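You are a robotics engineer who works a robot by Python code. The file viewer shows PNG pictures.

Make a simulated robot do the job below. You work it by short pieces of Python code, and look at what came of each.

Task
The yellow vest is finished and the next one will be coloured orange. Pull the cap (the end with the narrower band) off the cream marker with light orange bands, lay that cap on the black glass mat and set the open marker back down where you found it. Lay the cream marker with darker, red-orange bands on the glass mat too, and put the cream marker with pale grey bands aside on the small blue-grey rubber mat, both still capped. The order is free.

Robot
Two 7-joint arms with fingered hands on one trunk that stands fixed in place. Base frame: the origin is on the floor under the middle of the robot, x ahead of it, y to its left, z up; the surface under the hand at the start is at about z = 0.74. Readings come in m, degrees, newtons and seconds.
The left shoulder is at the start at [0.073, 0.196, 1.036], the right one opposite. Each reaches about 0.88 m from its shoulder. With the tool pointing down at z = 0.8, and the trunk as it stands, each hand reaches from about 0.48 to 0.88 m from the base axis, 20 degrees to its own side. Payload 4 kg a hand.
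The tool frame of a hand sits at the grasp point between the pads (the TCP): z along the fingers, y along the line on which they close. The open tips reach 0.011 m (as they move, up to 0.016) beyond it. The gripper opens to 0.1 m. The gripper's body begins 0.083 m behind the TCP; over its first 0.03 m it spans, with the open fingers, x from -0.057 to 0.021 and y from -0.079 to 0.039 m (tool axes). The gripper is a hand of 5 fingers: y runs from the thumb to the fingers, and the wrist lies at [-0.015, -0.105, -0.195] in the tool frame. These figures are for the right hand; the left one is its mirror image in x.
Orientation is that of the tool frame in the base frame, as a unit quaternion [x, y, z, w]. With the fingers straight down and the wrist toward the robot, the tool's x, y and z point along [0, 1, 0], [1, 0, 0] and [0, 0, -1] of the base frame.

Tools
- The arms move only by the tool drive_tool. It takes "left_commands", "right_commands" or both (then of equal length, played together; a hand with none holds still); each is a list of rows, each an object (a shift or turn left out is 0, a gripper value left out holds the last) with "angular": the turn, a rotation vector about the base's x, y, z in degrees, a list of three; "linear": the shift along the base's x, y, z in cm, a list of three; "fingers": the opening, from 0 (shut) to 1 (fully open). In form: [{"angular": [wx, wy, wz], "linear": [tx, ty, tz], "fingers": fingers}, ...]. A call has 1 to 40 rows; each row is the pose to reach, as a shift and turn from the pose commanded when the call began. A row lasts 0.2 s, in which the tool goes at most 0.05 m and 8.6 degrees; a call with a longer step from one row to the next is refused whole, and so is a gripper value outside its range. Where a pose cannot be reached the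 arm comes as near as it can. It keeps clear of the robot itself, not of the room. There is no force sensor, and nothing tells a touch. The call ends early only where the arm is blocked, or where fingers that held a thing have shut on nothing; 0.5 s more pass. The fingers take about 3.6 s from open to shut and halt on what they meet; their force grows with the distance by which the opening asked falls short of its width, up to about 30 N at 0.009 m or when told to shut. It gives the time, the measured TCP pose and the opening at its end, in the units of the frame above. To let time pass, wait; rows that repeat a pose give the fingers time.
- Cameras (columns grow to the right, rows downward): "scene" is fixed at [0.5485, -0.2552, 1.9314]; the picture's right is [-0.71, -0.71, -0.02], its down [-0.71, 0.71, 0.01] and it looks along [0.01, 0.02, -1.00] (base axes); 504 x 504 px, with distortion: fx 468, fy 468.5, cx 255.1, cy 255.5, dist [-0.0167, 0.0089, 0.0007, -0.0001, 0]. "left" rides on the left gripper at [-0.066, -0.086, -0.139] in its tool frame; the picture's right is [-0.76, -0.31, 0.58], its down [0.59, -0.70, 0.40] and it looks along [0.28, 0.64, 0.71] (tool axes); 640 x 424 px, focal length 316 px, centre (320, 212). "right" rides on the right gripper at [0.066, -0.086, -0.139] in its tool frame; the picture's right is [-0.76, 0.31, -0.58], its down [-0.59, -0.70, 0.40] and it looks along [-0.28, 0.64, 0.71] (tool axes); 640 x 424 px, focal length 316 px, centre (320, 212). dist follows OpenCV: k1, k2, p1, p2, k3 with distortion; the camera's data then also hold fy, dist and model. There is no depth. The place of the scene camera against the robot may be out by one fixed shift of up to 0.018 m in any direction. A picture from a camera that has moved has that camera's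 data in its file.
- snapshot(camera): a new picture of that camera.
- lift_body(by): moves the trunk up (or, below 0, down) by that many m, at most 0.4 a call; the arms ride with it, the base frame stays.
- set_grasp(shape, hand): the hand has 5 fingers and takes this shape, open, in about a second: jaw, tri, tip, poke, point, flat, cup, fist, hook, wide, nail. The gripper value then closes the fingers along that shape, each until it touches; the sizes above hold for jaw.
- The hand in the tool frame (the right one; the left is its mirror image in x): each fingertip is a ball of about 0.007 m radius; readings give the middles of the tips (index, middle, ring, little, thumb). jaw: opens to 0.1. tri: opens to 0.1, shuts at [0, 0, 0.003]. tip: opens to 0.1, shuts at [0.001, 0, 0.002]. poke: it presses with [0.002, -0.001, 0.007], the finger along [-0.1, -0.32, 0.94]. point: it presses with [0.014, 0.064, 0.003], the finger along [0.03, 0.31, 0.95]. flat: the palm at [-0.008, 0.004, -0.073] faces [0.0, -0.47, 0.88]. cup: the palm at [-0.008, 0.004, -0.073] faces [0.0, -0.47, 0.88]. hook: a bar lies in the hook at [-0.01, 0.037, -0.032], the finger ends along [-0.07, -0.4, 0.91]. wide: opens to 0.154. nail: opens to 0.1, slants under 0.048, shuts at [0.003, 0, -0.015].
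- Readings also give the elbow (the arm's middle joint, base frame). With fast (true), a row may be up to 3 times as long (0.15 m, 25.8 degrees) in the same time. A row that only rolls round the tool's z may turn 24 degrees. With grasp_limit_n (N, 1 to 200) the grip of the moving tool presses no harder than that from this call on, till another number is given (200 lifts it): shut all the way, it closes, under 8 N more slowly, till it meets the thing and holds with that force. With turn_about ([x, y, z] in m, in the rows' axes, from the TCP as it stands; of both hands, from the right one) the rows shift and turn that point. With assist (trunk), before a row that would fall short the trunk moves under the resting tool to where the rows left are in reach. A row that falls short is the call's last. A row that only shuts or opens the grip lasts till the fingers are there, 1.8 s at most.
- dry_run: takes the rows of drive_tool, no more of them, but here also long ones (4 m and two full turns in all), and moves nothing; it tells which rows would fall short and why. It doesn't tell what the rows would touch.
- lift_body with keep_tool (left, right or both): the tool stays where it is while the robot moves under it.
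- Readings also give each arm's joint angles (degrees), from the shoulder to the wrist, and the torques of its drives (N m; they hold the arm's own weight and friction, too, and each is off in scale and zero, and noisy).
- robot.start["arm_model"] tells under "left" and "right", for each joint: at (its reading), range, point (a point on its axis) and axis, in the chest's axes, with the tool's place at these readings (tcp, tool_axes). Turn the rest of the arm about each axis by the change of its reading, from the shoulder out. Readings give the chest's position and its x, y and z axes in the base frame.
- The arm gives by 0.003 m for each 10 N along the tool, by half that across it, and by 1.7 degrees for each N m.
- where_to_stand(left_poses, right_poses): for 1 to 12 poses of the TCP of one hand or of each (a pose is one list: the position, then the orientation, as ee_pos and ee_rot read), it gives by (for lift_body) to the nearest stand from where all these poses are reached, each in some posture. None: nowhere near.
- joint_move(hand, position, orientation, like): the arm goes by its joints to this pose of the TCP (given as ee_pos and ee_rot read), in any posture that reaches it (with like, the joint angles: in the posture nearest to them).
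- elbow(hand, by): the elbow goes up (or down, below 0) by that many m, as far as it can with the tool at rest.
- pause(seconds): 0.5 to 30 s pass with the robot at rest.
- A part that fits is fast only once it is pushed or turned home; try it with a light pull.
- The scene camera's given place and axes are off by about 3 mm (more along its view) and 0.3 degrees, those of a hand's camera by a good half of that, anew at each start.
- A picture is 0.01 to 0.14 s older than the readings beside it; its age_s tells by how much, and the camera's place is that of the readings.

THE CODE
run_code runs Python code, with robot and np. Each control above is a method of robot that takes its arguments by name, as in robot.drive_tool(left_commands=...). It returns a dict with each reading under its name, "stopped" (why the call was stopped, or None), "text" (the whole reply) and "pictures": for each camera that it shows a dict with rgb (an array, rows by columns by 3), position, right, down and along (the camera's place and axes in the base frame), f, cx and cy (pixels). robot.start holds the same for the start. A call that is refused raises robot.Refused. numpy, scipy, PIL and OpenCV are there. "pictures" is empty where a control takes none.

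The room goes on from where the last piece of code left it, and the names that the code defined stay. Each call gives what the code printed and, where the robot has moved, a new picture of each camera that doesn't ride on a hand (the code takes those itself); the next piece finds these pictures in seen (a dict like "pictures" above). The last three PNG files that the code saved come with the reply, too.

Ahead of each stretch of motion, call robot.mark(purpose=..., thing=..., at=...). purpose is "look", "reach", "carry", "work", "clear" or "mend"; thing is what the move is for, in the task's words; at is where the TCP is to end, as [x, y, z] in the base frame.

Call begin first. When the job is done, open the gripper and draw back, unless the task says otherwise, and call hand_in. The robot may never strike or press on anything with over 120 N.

Request:
begin()

```text
The code runs in /workdir/runs/start0.
clock: 0.0
left_ee_pos: [0.4961, 0.0344, 1.0881]
left_ee_rot: [0.706, 0.708, -0.001, 0.001]
left_gripper_width: 0.0996
left_shape: jaw
left_fingertips: [[-0.006, 0.055, 0.0003], [0.0116, 0.0575, 0.0035], [0.0275, 0.0577, 0.0002], [0.042, 0.0527, -0.0208], [-0.0001, -0.0578, 0.0025]]
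left_joint angles: [112.3, 25.8, -58.8, 110.4, 74.2, -115.2, 74.8]
left_joint torques: [17.03, -0.14, 6.92, -1.14, -0.66, 0.27, 0.07]
left_elbow: [0.3818, 0.3213, 1.1186]
right_ee_pos: [0.3971, -0.3341, 1.1092]
right_ee_rot: [0.707, 0.707, 0.0, 0.0]
right_gripper_width: 0.0998
right_shape: jaw
right_fingertips: [[0.0058, 0.0544, 0.0003], [-0.0112, 0.057, 0.004], [-0.0273, 0.0564, -0.0001], [-0.0429, 0.053, -0.0217], [-0.0004, -0.0583, 0.0026]]
right_joint angles: [96.8, 73.1, -27.9, 121.1, 92.3, -115.2, 42.4]
right_joint torques: [8.4, 0.52, 5.25, -1.56, -0.52, 0.54, 0.0]
right_elbow: [0.1886, -0.5182, 1.0571]
trunk travel left (down, up): [-0.236, 0.51]
chest position: [0.053, -0.001, 1.0396]
chest axes: [[0.984, 0.0001, -0.1782], [-0.0001, 1.0, 0.0001], [0.1782, -0.0001, 0.984]]
at 0 s; pictures: scene
```

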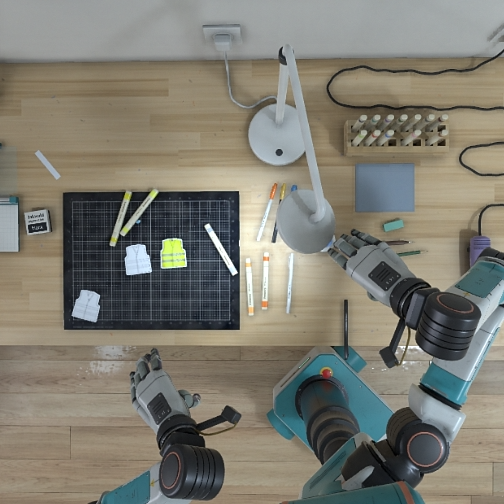

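```python
from PIL import Image
import cv2
print(robot.start.keys())
print(robot.start['arm_model'])
p=robot.start['pictures']['scene']
print({k:v for k,v in p.items() if k!='rgb'})
im=Image.fromarray(p['rgb'])
im.crop((190,160,340,340)).resize((1050,1260),Image.BICUBIC).save('a.png')
l=robot.snapshot(camera='left'); r=robot.snapshot(camera='right')
print(l['text'])
Image.fromarray(l['pictures']['left']['rgb']).save('l.png')
Image.fromarray(r['pictures']['right']['rgb']).save('r.png')
```

```text
dict_keys(['stopped', 'text', 'clock', 'left_ee_pos', 'left_ee_rot', 'left_gripper_width', 'left_shape', 'left_fingertips', 'left_joint angles', 'left_joint torques', 'left_elbow', 'right_ee_pos', 'right_ee_rot', 'right_gripper_width', 'right_shape', 'right_fingertips', 'right_joint angles', 'right_joint torques', 'right_elbow', 'trunk travel left (down, up)', 'chest position', 'chest axes', 'pictures', 'arm_model'])
{'left': {'at': [112.3, 25.83, -58.8, 110.36, 74.16, -115.17, 74.8], 'range': [[-66.0, 170.0], [-23.0, 147.0], [-147.0, 147.0], [2.0, 144.0], [-164.0, 164.0], [-115.0, 115.0], [-172.0, 172.0]], 'point': [[0.0195, 0.1253, 0.0002], [0.0195, 0.1963, 0.0002], [0.1052, 0.2412, 0.0354], [0.3098, 0.3224, 0.1364], [0.3198, 0.2382, 0.1997], [0.2873, 0.05, 0.2994], [0.3277, 0.05, 0.2621]], 'axis': [[0.0, -1.0, 0.0001], [-0.3798, 0.0001, 0.9251], [-0.8326, -0.4358, -0.3418], [0.5337, -0.4663, -0.7055], [0.151, 0.8734, -0.4631], [-0.6548, -0.2626, -0.7087], [-0.7344, -0.0001, 0.6787]], 'slides': [False, False, False, False, False, False, False], 'tcp': [0.4255, 0.035, 0.1263], 'tool_axes': [[-0.0003, 1.0, -0.0001], [0.984, 0.0003, 0.1781], [0.1781, -0.0001, -0.984]]}, 'right': {'at': [96.82, 73.07, -27.89, 121.06, 92.27, -115.17, 42.39], 'range': [[-66.0, 170.0], [-23.0, 147.0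], [-147.0, 147.0], [2.0, 144.0], [-164.0, 164.0], [-115.0, 115.0], [-172.0, 172.0]], 'point': [[0.0195, -0.1251, 0.0003], [0.0195, -0.1961, 0.0003], [0.0493, -0.2946, 0.0038], [0.129, -0.5203, 0.0405], [0.1562, -0.4812, 0.1351], [0.1866, -0.3497, 0.303], [0.227, -0.3497, 0.2656]], 'axis': [[0.0, -1.0, 0.0001], [0.1192, -0.0001, -0.9929], [0.2891, -0.9567, 0.0348], [-0.8953, -0.2573, 0.3637], [0.1413, 0.6103, 0.7795], [0.4577, -0.7384, 0.4952], [0.7344, 0.0, -0.6787]], 'slides': [False, False, False, False, False, False, False], 'tcp': [0.3249, -0.3347, 0.1299], 'tool_axes': [[-0.0002, 1.0, -0.0001], [0.984, 0.0002, 0.1781], [0.1781, -0.0001, -0.984]]}}
{'position': array([ 0.5485, -0.2552,  1.9314]), 'right': array([-0.7068, -0.7071, -0.0184]), 'down': array([-0.7073,  0.7068,  0.008 ]), 'along': array([ 0.0073,  0.0187, -0.9998]), 'f': 468.0, 'cx': 255.1, 'cy': 255.5, 'fy': 468.5, 'dist': array([-0.0167,  0.0089,  0.0007, -0.0001,  0.    ]), 'model': 'radial', 'age_s': 0.094}
taken
at 0 s; pictures: a.png, l.png, r.png
```

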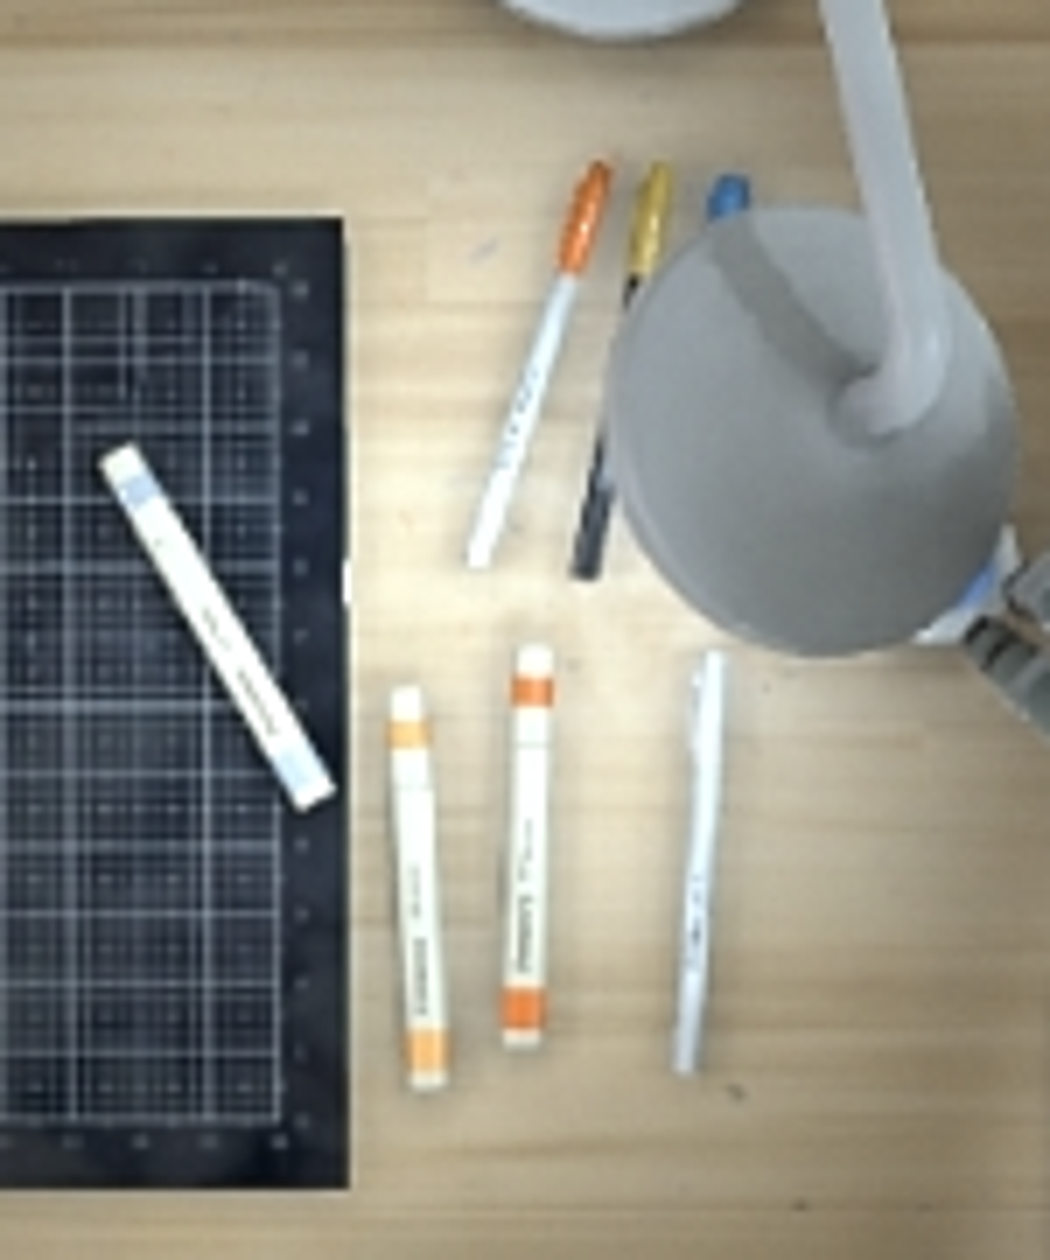

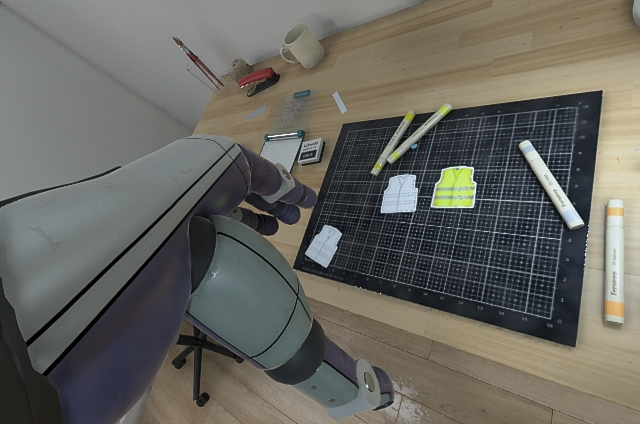

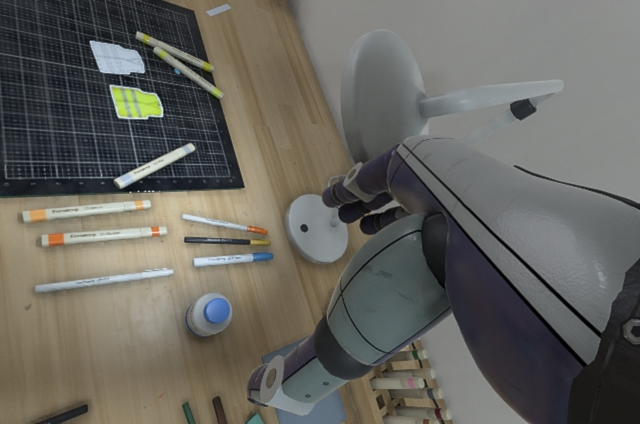

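```python
S0=robot.start['pictures']['scene']; L0=l['pictures']['left']; R0=r['pictures']['right']
for P in (L0,R0): print({k:v for k,v in P.items() if k!='rgb'})
def ray(P,u,v):
    fx=P['f'];fy=P.get('fy',fx)
    if 'dist' in P and P['dist'] is not None:
        K=np.array([[fx,0,P['cx']],[0,fy,P['cy']],[0,0,1]])
        x,y=cv2.undistortPoints(np.array([[[u,v]]],float),K,np.array(P['dist']))[0,0]
    else: x=(u-P['cx'])/fx;y=(v-P['cy'])/fy
    d=np.array(P['right'])*x+np.array(P['down'])*y+np.array(P['along'])
    return np.array(P['position']),d/np.linalg.norm(d)
def hit(P,u,v,z):
    o,d=ray(P,u,v);return o+d*(z-o[2])/d[2]
def proj(P,X):
    d=np.array(X)-np.array(P['position']); x=d@P['right']/(d@P['along']);y=d@P['down']/(d@P['along'])
    if 'dist' in P and P['dist'] is not None:
        k1,k2,p1,p2,k3=P['dist'];r2=x*x+y*y;f=1+k1*r2+k2*r2*r2+k3*r2**3
        x,y=x*f+2*p1*x*y+p2*(r2+2*x*x),y*f+p1*(r2+2*y*y)+2*p2*x*y
    return np.array([P['cx']+P['f']*x,P['cy']+P.get('fy',P['f'])*y])
def tri(*obs):
    A=np.zeros((3,3));b=np.zeros(3);rs=[]
    for P,u,v in obs:
        o,d=ray(P,u,v);M=np.eye(3)-np.outer(d,d);A+=M;b+=M@o;rs.append((o,M))
    X=np.linalg.solve(A,b);return X,[np.linalg.norm(M@(X-o)) for o,M in rs]
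from PIL import ImageDraw
def zoom(P,box,s,name,step=10,pts=None):
    im=Image.fromarray(P['rgb']).crop(box);im=im.resize((im.width*s,im.height*s),Image.BICUBIC)
    d=ImageDraw.Draw(im)
    for u in range((box[0]//step+1)*step,box[2],step):
        x=(u-box[0]+.5)*s; d.line([x,0,x,8],fill='red'); d.text((x+2,8),str(u),fill='red')
    for v in range((box[1]//step+1)*step,box[3],step):
        y=(v-box[1]+.5)*s; d.line([0,y,8,y],fill='red'); d.text((10,y-4),str(v),fill='red')
    if pts is not None:
        for X in pts:
            u,v=proj(P,X);x=(u-box[0]+.5)*s;y=(v-box[1]+.5)*s
            d.line([x-5,y,x+5,y],fill='magenta');d.line([x,y-5,x,y+5],fill='magenta')
    im.save(name)
zoom(R0,(0,130,300,350),5,'r.png')
zoom(L0,(480,80,640,360),5,'l.png')
zoom(S0,(0,0,504,360),3,'a.png',20)
```

```text
{'position': array([ 0.4091, -0.0315,  1.2277]), 'right': array([-0.3081, -0.7565, -0.5767]), 'down': array([-0.7034,  0.5894, -0.3974]), 'along': array([ 0.6405,  0.2833, -0.7137]), 'f': 316.5, 'cx': 320.0, 'cy': 212.0, 'age_s': 0.015}
{'position': array([ 0.3114, -0.2683,  1.2474]), 'right': array([ 0.3062, -0.7581,  0.5759]), 'down': array([-0.7047, -0.5871, -0.3983]), 'along': array([ 0.64  , -0.2839, -0.714 ]), 'f': 316.5, 'cx': 320.0, 'cy': 212.0, 'age_s': 0.048}
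at 0 s; pictures: r.png, l.png, a.png
```

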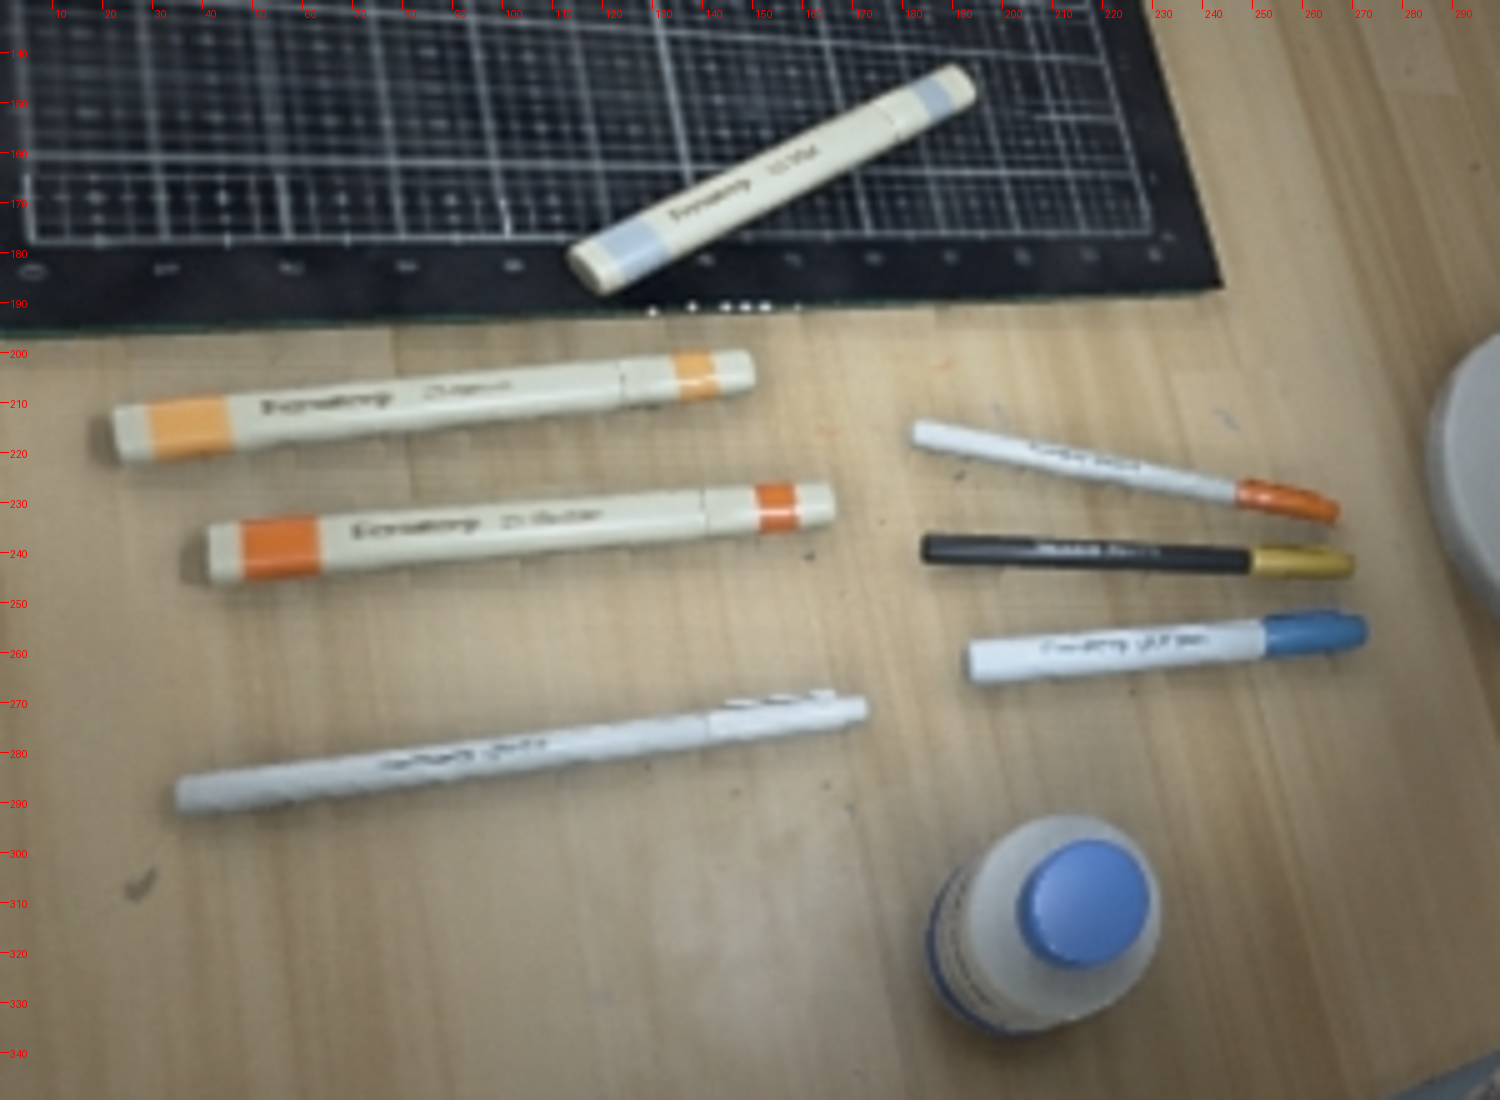

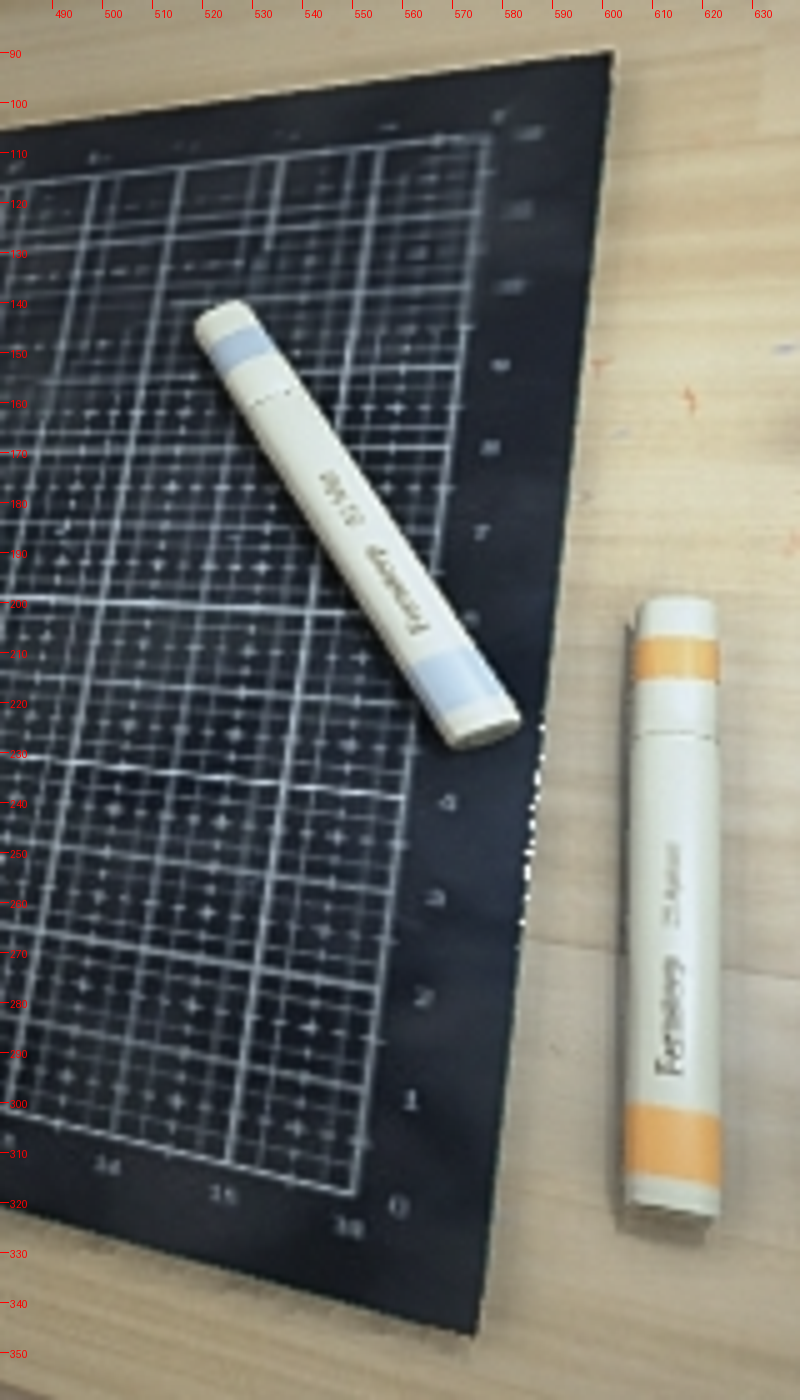

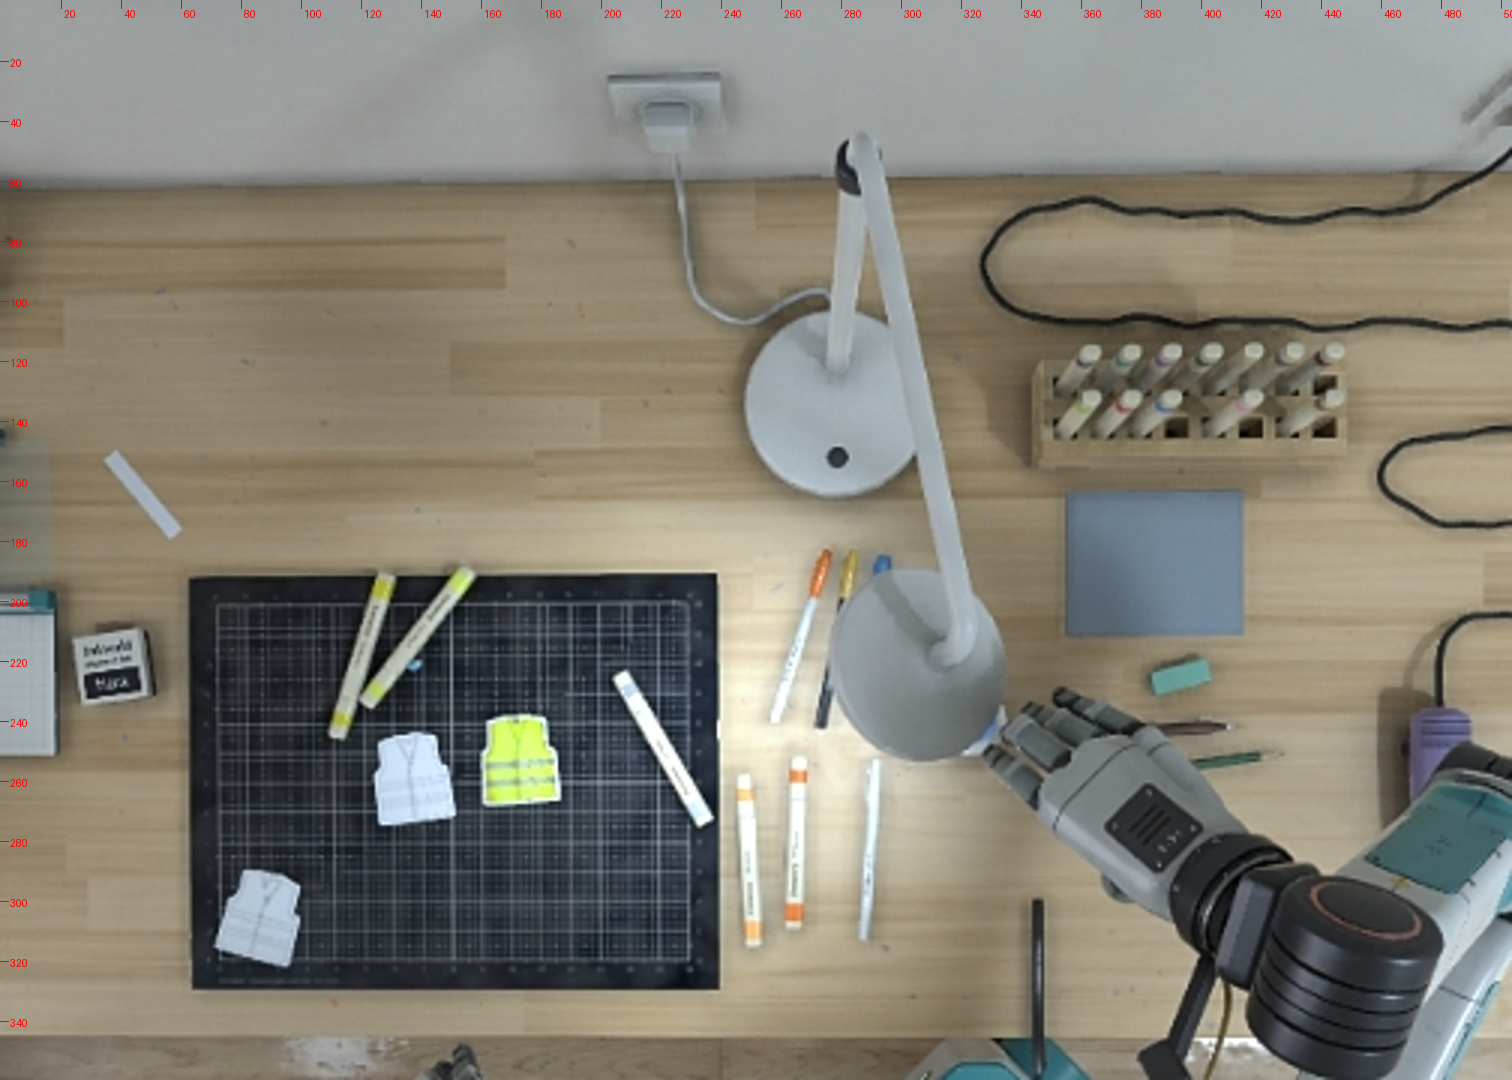

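```python
np.set_printoptions(precision=4,suppress=True)
fl=lambda x,y:(L0,x/5+480-.0,y/5+80-.0)
fr=lambda x,y:(R0,x/5-.0,y/5+130-.0)
fs=lambda x,y:(S0,x/7+189.5,y/7+159.5)
F={'matFR':(fl(612,52),fr(1222,288),fs(345,217)),
'gridNR':(fl(355,1195),fr(32,241),fs(277,1120)),
'gridFR':(fl(488,138),fr(1150,232),fs(277,288)),
'A narrow band':(fl(677,658),fr(694,375),fs(408,733)),
'A wide band':(fl(673,1143),fr(188,426),fs(427,1050)),
'A seam':(fl(677,733),fr(623,383),fs(412,787)),
'G narrow':(fl(241,348),fr(931,98),fs(137,490)),
'G wide':(fl(457,682),fr(630,247),fs(302,770))}
for k,(a,b,c) in F.items():
    X,e=tri(a,b);print(k,X,np.array(e),'scene',hit(*c,X[2]),hit(*c,X[2])-X)
zoom(R0,(270,10,580,280),4,'r.png')
zoom(L0,(280,80,500,290),5,'l.png')
zoom(R0,(160,300,480,424),4,'a.png')
```

```text
matFR [ 0.688  -0.3035  0.7526] [0.0018 0.0018] scene [ 0.7019 -0.3197  0.7526] [ 0.0139 -0.0162 -0.    ]
gridNR [ 0.4755 -0.0575  0.7531] [0.0002 0.0002] scene [ 0.4894 -0.0726  0.7531] [ 0.014  -0.0152  0.    ]
gridFR [ 0.69   -0.27    0.7503] [0.0011 0.0011] scene [ 0.7015 -0.2845  0.7503] [ 0.0115 -0.0145  0.    ]
A narrow band [ 0.5415 -0.191   0.7546] [0.0014 0.0014] scene [ 0.5546 -0.2047  0.7546] [ 0.0131 -0.0137 -0.    ]
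A wide band [ 0.4561 -0.1141  0.7551] [0.001 0.001] scene [ 0.4693 -0.129   0.7551] [ 0.0132 -0.0149  0.    ]
A seam [ 0.5275 -0.1785  0.7541] [0.0011 0.0011] scene [ 0.5399 -0.192   0.7541] [ 0.0124 -0.0135 -0.    ]
G narrow [ 0.6743 -0.1838  0.7584] [0.0013 0.0013] scene [ 0.6849 -0.1976  0.7584] [ 0.0106 -0.0138  0.    ]
G wide [ 0.5615 -0.154   0.7603] [0.0008 0.0008] scene [ 0.572  -0.1687  0.7603] [ 0.0106 -0.0148  0.    ]
at 0 s; pictures: r.png, l.png, a.png
```

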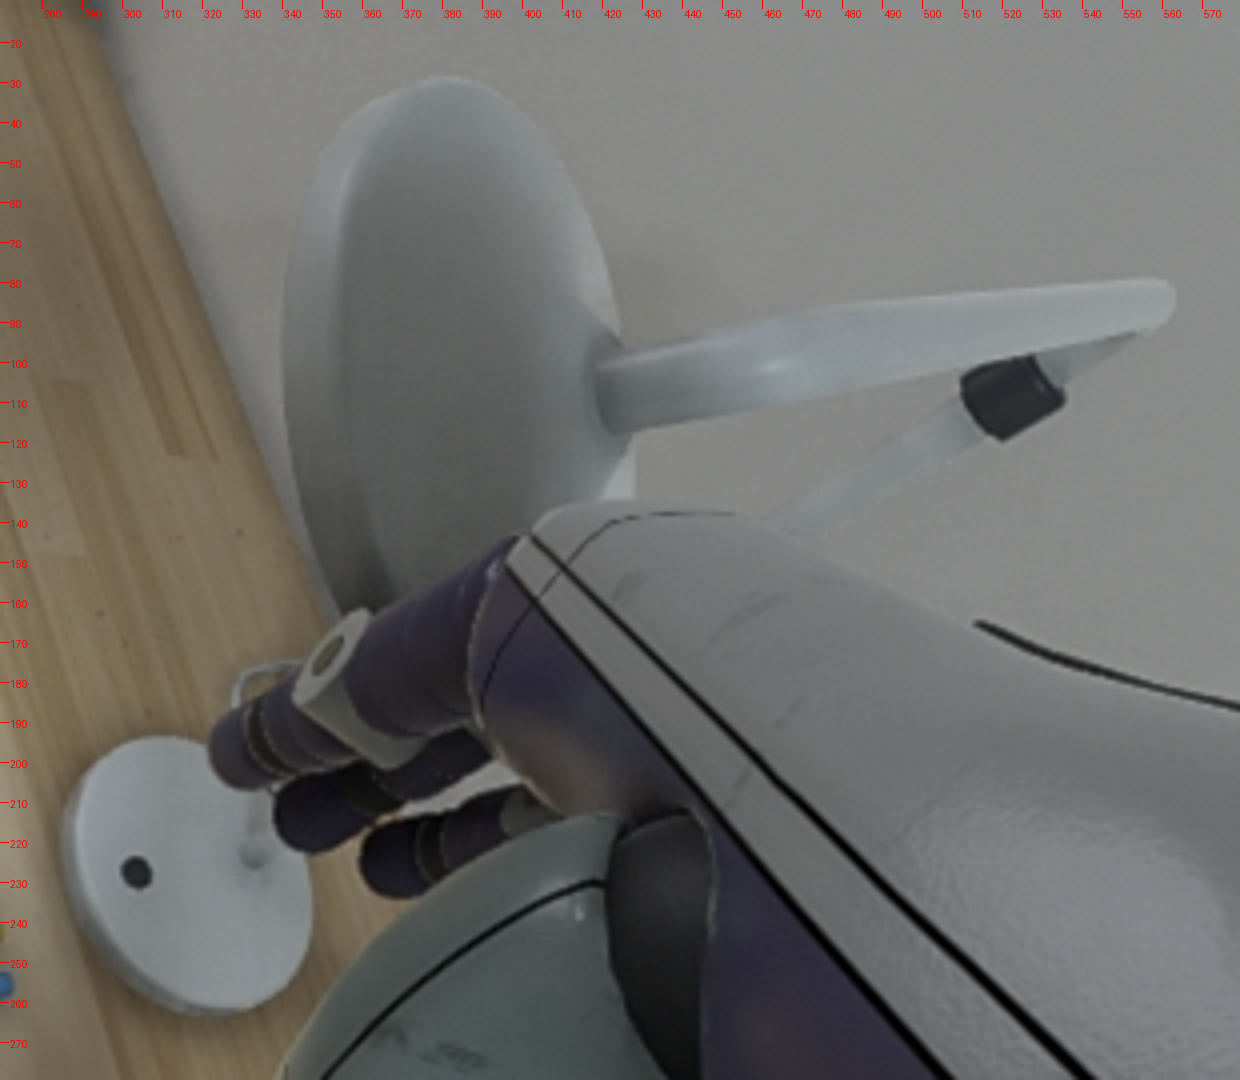

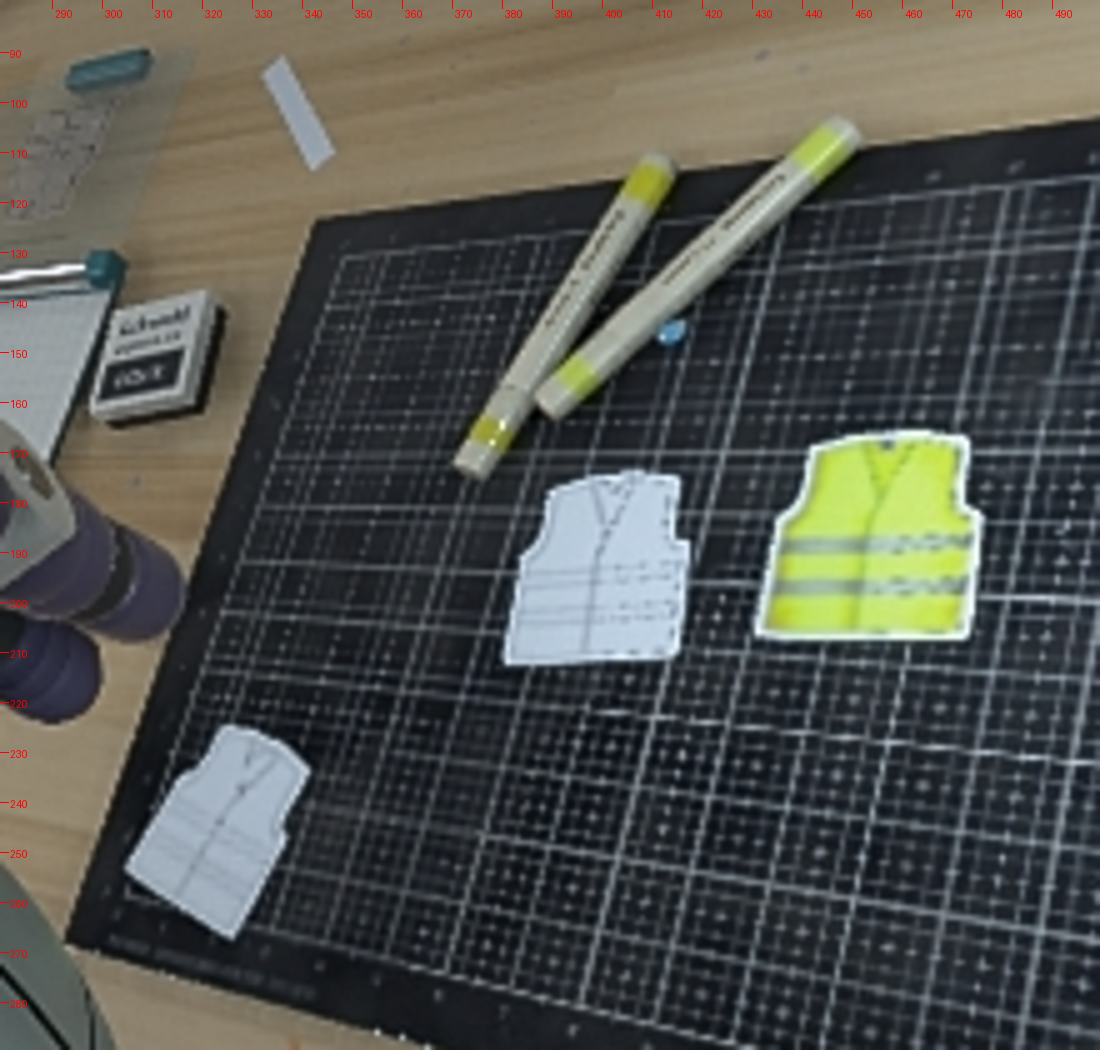

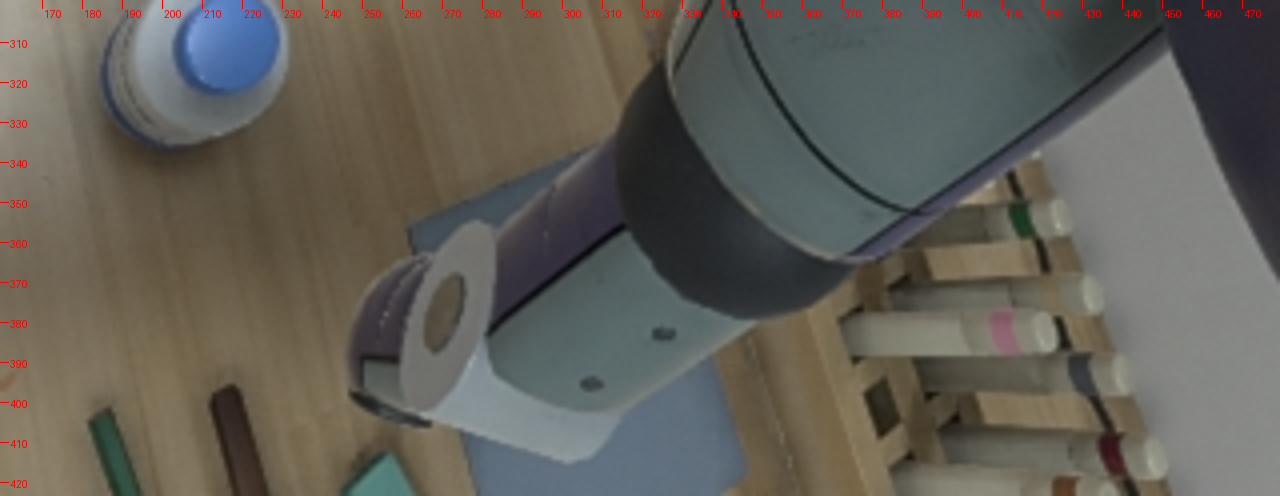

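```python
def fixS(P):
    Q=dict(P);Q['position']=np.array(P['position'])+np.array([-0.011,0.0135,0]);return Q
S=fixS(S0)
s3=lambda x,y:(S,x/3-.5,y/3-.5)
r4=lambda x,y:(R0,x/4+270,y/4+10)
print('stem base',tri(s3(945,655),r4(610,385)))
print('stem knee',tri(s3(962,640),r4(780,360)))
print('lamp top',tri(s3(862,145),r4(1155,302)))
print('lamp joint',tri(s3(857,168),r4(1012,395)))
print('lamp button',tri(s3(837,457),r4(136,872)))
for z in (1.10,1.12,1.14):
    print(z,[hit(*s3(*q),z) for q in [(831,665),(920,568),(1006,665),(925,761)]])
print('bottle cap', hit(*fr(1088,900),0.82),hit(*fr(1088,900),0.80),tri(fr(1088,900),fs(955,570)),'base',hit(*fr(1025,935),0.742))
print('rubber',[hit(*s3(*q),0.745) for q in [(1067,491),(1242,490),(1243,634),(1066,635),(1154,562)]], hit(R0,410/4+160,228/4+300,0.745))
print('glass',[hit(*s3(*q),0.747) for q in [(190,578),(717,573),(719,989),(193,989)]])
print('desk edge',[hit(*s3(*q),0.742) for q in [(100,1037),(1100,1037)]])
for n,a,b in [('A',(406,686),(429,1088)),('B',(535,647),(521,1046)),('G',(116,452),(320,802)),('pen',(714,652),(686,1075))]:
    p,q=hit(*fs(*a)[0:0],S,*fs(*a)[1:],0.752),hit(S,*fs(*b)[1:],0.752);d=p-q
    print(n,p,q,(p+q)/2,np.linalg.norm(d),np.degrees(np.arctan2(d[1],d[0])))
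for n,a,b in [('A',(755,370),(112,434)),('B',(835,503),(208,553)),('G',(968,80),(586,271))]:
    p,q=hit(*fr(*a),0.752),hit(*fr(*b),0.752);d=p-q
    print(n,p,q,(p+q)/2,np.linalg.norm(d),np.degrees(np.arctan2(d[1],d[0])))
print('rack',[hit(*s3(*q),0.78) for q in [(1038,465),(1345,465)]],'eraser',hit(*s3(1180,676),.75))
d=robot.dry_run(right_commands=[{'linear':[8,14,-27],'angular':[0,0,43]}]);print(d)
```

```text
stem base (array([ 0.518 , -0.3393,  1.1638]), [np.float64(0.00034578388743966554), np.float64(0.00034578388743964294)])
stem knee (array([ 0.5171, -0.3507,  1.1856]), [np.float64(0.002001003640503785), np.float64(0.002001003640503637)])
lamp top (array([ 0.7351, -0.4937,  1.2028]), [np.float64(0.0026550051906225978), np.float64(0.0026550051906224677)])
lamp joint (array([ 0.7395, -0.4973,  1.161 ]), [np.float64(0.002890975595110123), np.float64(0.0028909755951101847)])
lamp button (array([ 0.6879, -0.4443,  0.7595]), [np.float64(1.3367136385910497e-05), np.float64(1.3367136385918278e-05)])
1.1 [array([ 0.5598, -0.2961,  1.1   ]), array([ 0.5631, -0.3737,  1.1   ]), array([ 0.4867, -0.369 ,  1.1   ]), array([ 0.4804, -0.2952,  1.1   ])]
1.12 [array([ 0.5592, -0.2947,  1.12  ]), array([ 0.5625, -0.3705,  1.12  ]), array([ 0.4879, -0.366 ,  1.12  ]), array([ 0.4818, -0.294 ,  1.12  ])]
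1.14 [array([ 0.5587, -0.2934,  1.14  ]), array([ 0.5618, -0.3673,  1.14  ]), array([ 0.4891, -0.3629,  1.14  ]), array([ 0.4831, -0.2927,  1.14  ])]
bottle cap [ 0.4461 -0.3603  0.82  ] [ 0.4525 -0.3646  0.8   ] (array([ 0.4602, -0.3769,  0.7711]), [np.float64(0.0061523618308668955), np.float64(0.00615236183086693)]) base [ 0.4526 -0.3656  0.742 ]
rubber [array([ 0.5323, -0.5631,  0.745 ]), array([ 0.4289, -0.6674,  0.745 ]), array([ 0.3427, -0.5825,  0.745 ]), array([ 0.4472, -0.4769,  0.745 ]), array([ 0.4383, -0.5725,  0.745 ])] [ 0.4426 -0.4766  0.745 ]
glass [array([1.0079, 0.0136, 0.747 ]), array([ 0.6921, -0.306 ,  0.747 ]), array([ 0.4427, -0.059 ,  0.747 ]), array([0.7592, 0.26  , 0.747 ])]
desk edge [array([0.788 , 0.3488, 0.742 ]), array([ 0.1862, -0.2582,  0.742 ])]
A [ 0.5561 -0.2025  0.752 ] [ 0.4479 -0.106   0.752 ] [ 0.502  -0.1543  0.752 ] 0.14500815969793843 -41.71589050815649
B [ 0.5332 -0.2453  0.752 ] [ 0.4352 -0.1402  0.752 ] [ 0.4842 -0.1928  0.752 ] 0.1436765094969549 -46.98792273548504
G [ 0.6897 -0.1881  0.752 ] [ 0.5485 -0.1511  0.752 ] [ 0.6191 -0.1696  0.752 ] 0.1460008101884298 -14.705836046277108
pen [ 0.4864 -0.2895  0.752 ] [ 0.3859 -0.175   0.752 ] [ 0.4362 -0.2322  0.752 ] 0.15243983687637971 -48.73724799772375
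A [ 0.5535 -0.2018  0.752 ] [ 0.4455 -0.1034  0.752 ] [ 0.4995 -0.1526  0.752 ] 0.14617788657262004 -42.34065119500869
B [ 0.5311 -0.2449  0.752 ] [ 0.4324 -0.1382  0.752 ] [ 0.4818 -0.1915  0.752 ] 0.1452935010701374 -47.20436567065849
G [ 0.6939 -0.187   0.752 ] [ 0.5504 -0.1485  0.752 ] [ 0.6222 -0.1678  0.752 ] 0.14849488548027145 -15.024176795766504
rack [array([ 0.5642, -0.5519,  0.78  ]), array([ 0.3872, -0.7284,  0.78  ])] eraser [ 0.3559 -0.5191  0.75  ]
{'stopped': None, 'text': 'every row is in reach\nright fingertips at the last pose, as now bent (base frame): [[0.513, -0.153, 0.839], [0.526, -0.164, 0.835], [0.537, -0.176, 0.839], [0.545, -0.19, 0.86], [0.434, -0.234, 0.836]]', 'every row is in reach': '', 'right fingertips at the last pose, as now bent (base frame)': [[0.513, -0.153, 0.839], [0.526, -0.164, 0.835], [0.537, -0.176, 0.839], [0.545, -0.19, 0.86], [0.434, -0.234, 0.836]], 'pictures': {}}
at 0 s; pictures: scene
```

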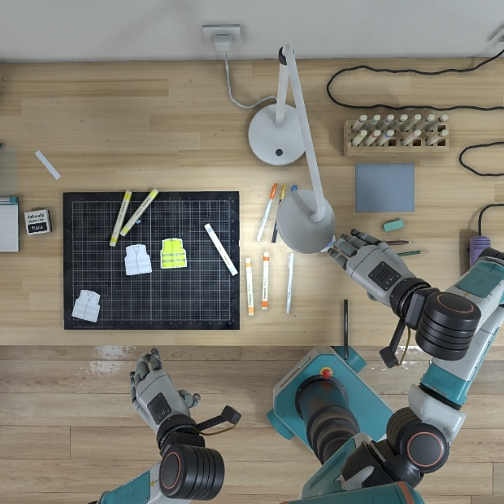

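```python
print('A width L',np.linalg.norm(hit(*fl(625,1140),.752)-hit(*fl(722,1148),.752)),np.linalg.norm(hit(*fl(636,657),.752)-hit(*fl(720,660),.752)))
n=np.array([.672,.74,0])
for a,b in [((190,398),(192,453)),((694,352),(696,399))]:
    p,q=hit(*fr(*a),.752),hit(*fr(*b),.752);o,d=ray(*fr(*a));print('R',(p-q)@n*np.cos(np.arctan2(d@n,-d[2])),np.degrees(np.arctan2(d@n,-d[2])))
for a,b in [((625,1140),(722,1148)),((636,657),(720,660))]:
    p,q=hit(*fl(*a),.752),hit(*fl(*b),.752);print('L',(p-q)@n)
def avg(cam,n=6):
    Ps=[robot.snapshot(camera=cam)['pictures'][cam] for i in range(n)]
    P=dict(Ps[-1]);P['rgb']=np.mean([q['rgb'].astype(float) for q in Ps],0).round().astype(np.uint8);return P
L0=avg('left');R0=avg('right')
zoom(L0,(555,205,595,240),24,'l.png',5)
zoom(R0,(105,165,145,195),24,'r.png',5)
zoom(R0,(370,340,470,424),10,'a.png',5)
for uv in [(340.5,97),(349,48),(381,29),(352,160)]:
    o,d=ray(R0,*uv);print(uv,[np.round(o+d*t,3) for t in (.2,.22,.24,.26)])
```

```text
A width L 0.0156749492846921 0.01477814458209273
R 0.013844485355724289 23.936661399790353
R 0.01407940231082005 23.928194707671423
L 0.015558108976458786
L 0.014770676711070524
(340.5, 97) [array([ 0.483, -0.291,  1.148]), array([ 0.5  , -0.293,  1.138]), array([ 0.518, -0.295,  1.128]), array([ 0.535, -0.297,  1.118])]
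(349, 48) [array([ 0.494, -0.277,  1.167]), array([ 0.513, -0.278,  1.159]), array([ 0.531, -0.279,  1.151]), array([ 0.549, -0.28 ,  1.143])]
(381, 29) [array([ 0.5  , -0.284,  1.184]), array([ 0.519, -0.285,  1.177]), array([ 0.538, -0.287,  1.171]), array([ 0.557, -0.288,  1.165])]
(352, 160) [array([ 0.466, -0.32 ,  1.131]), array([ 0.481, -0.325,  1.12 ]), array([ 0.497, -0.331,  1.108]), array([ 0.512, -0.336,  1.097])]
at 0 s; pictures: l.png, r.png, a.png
```

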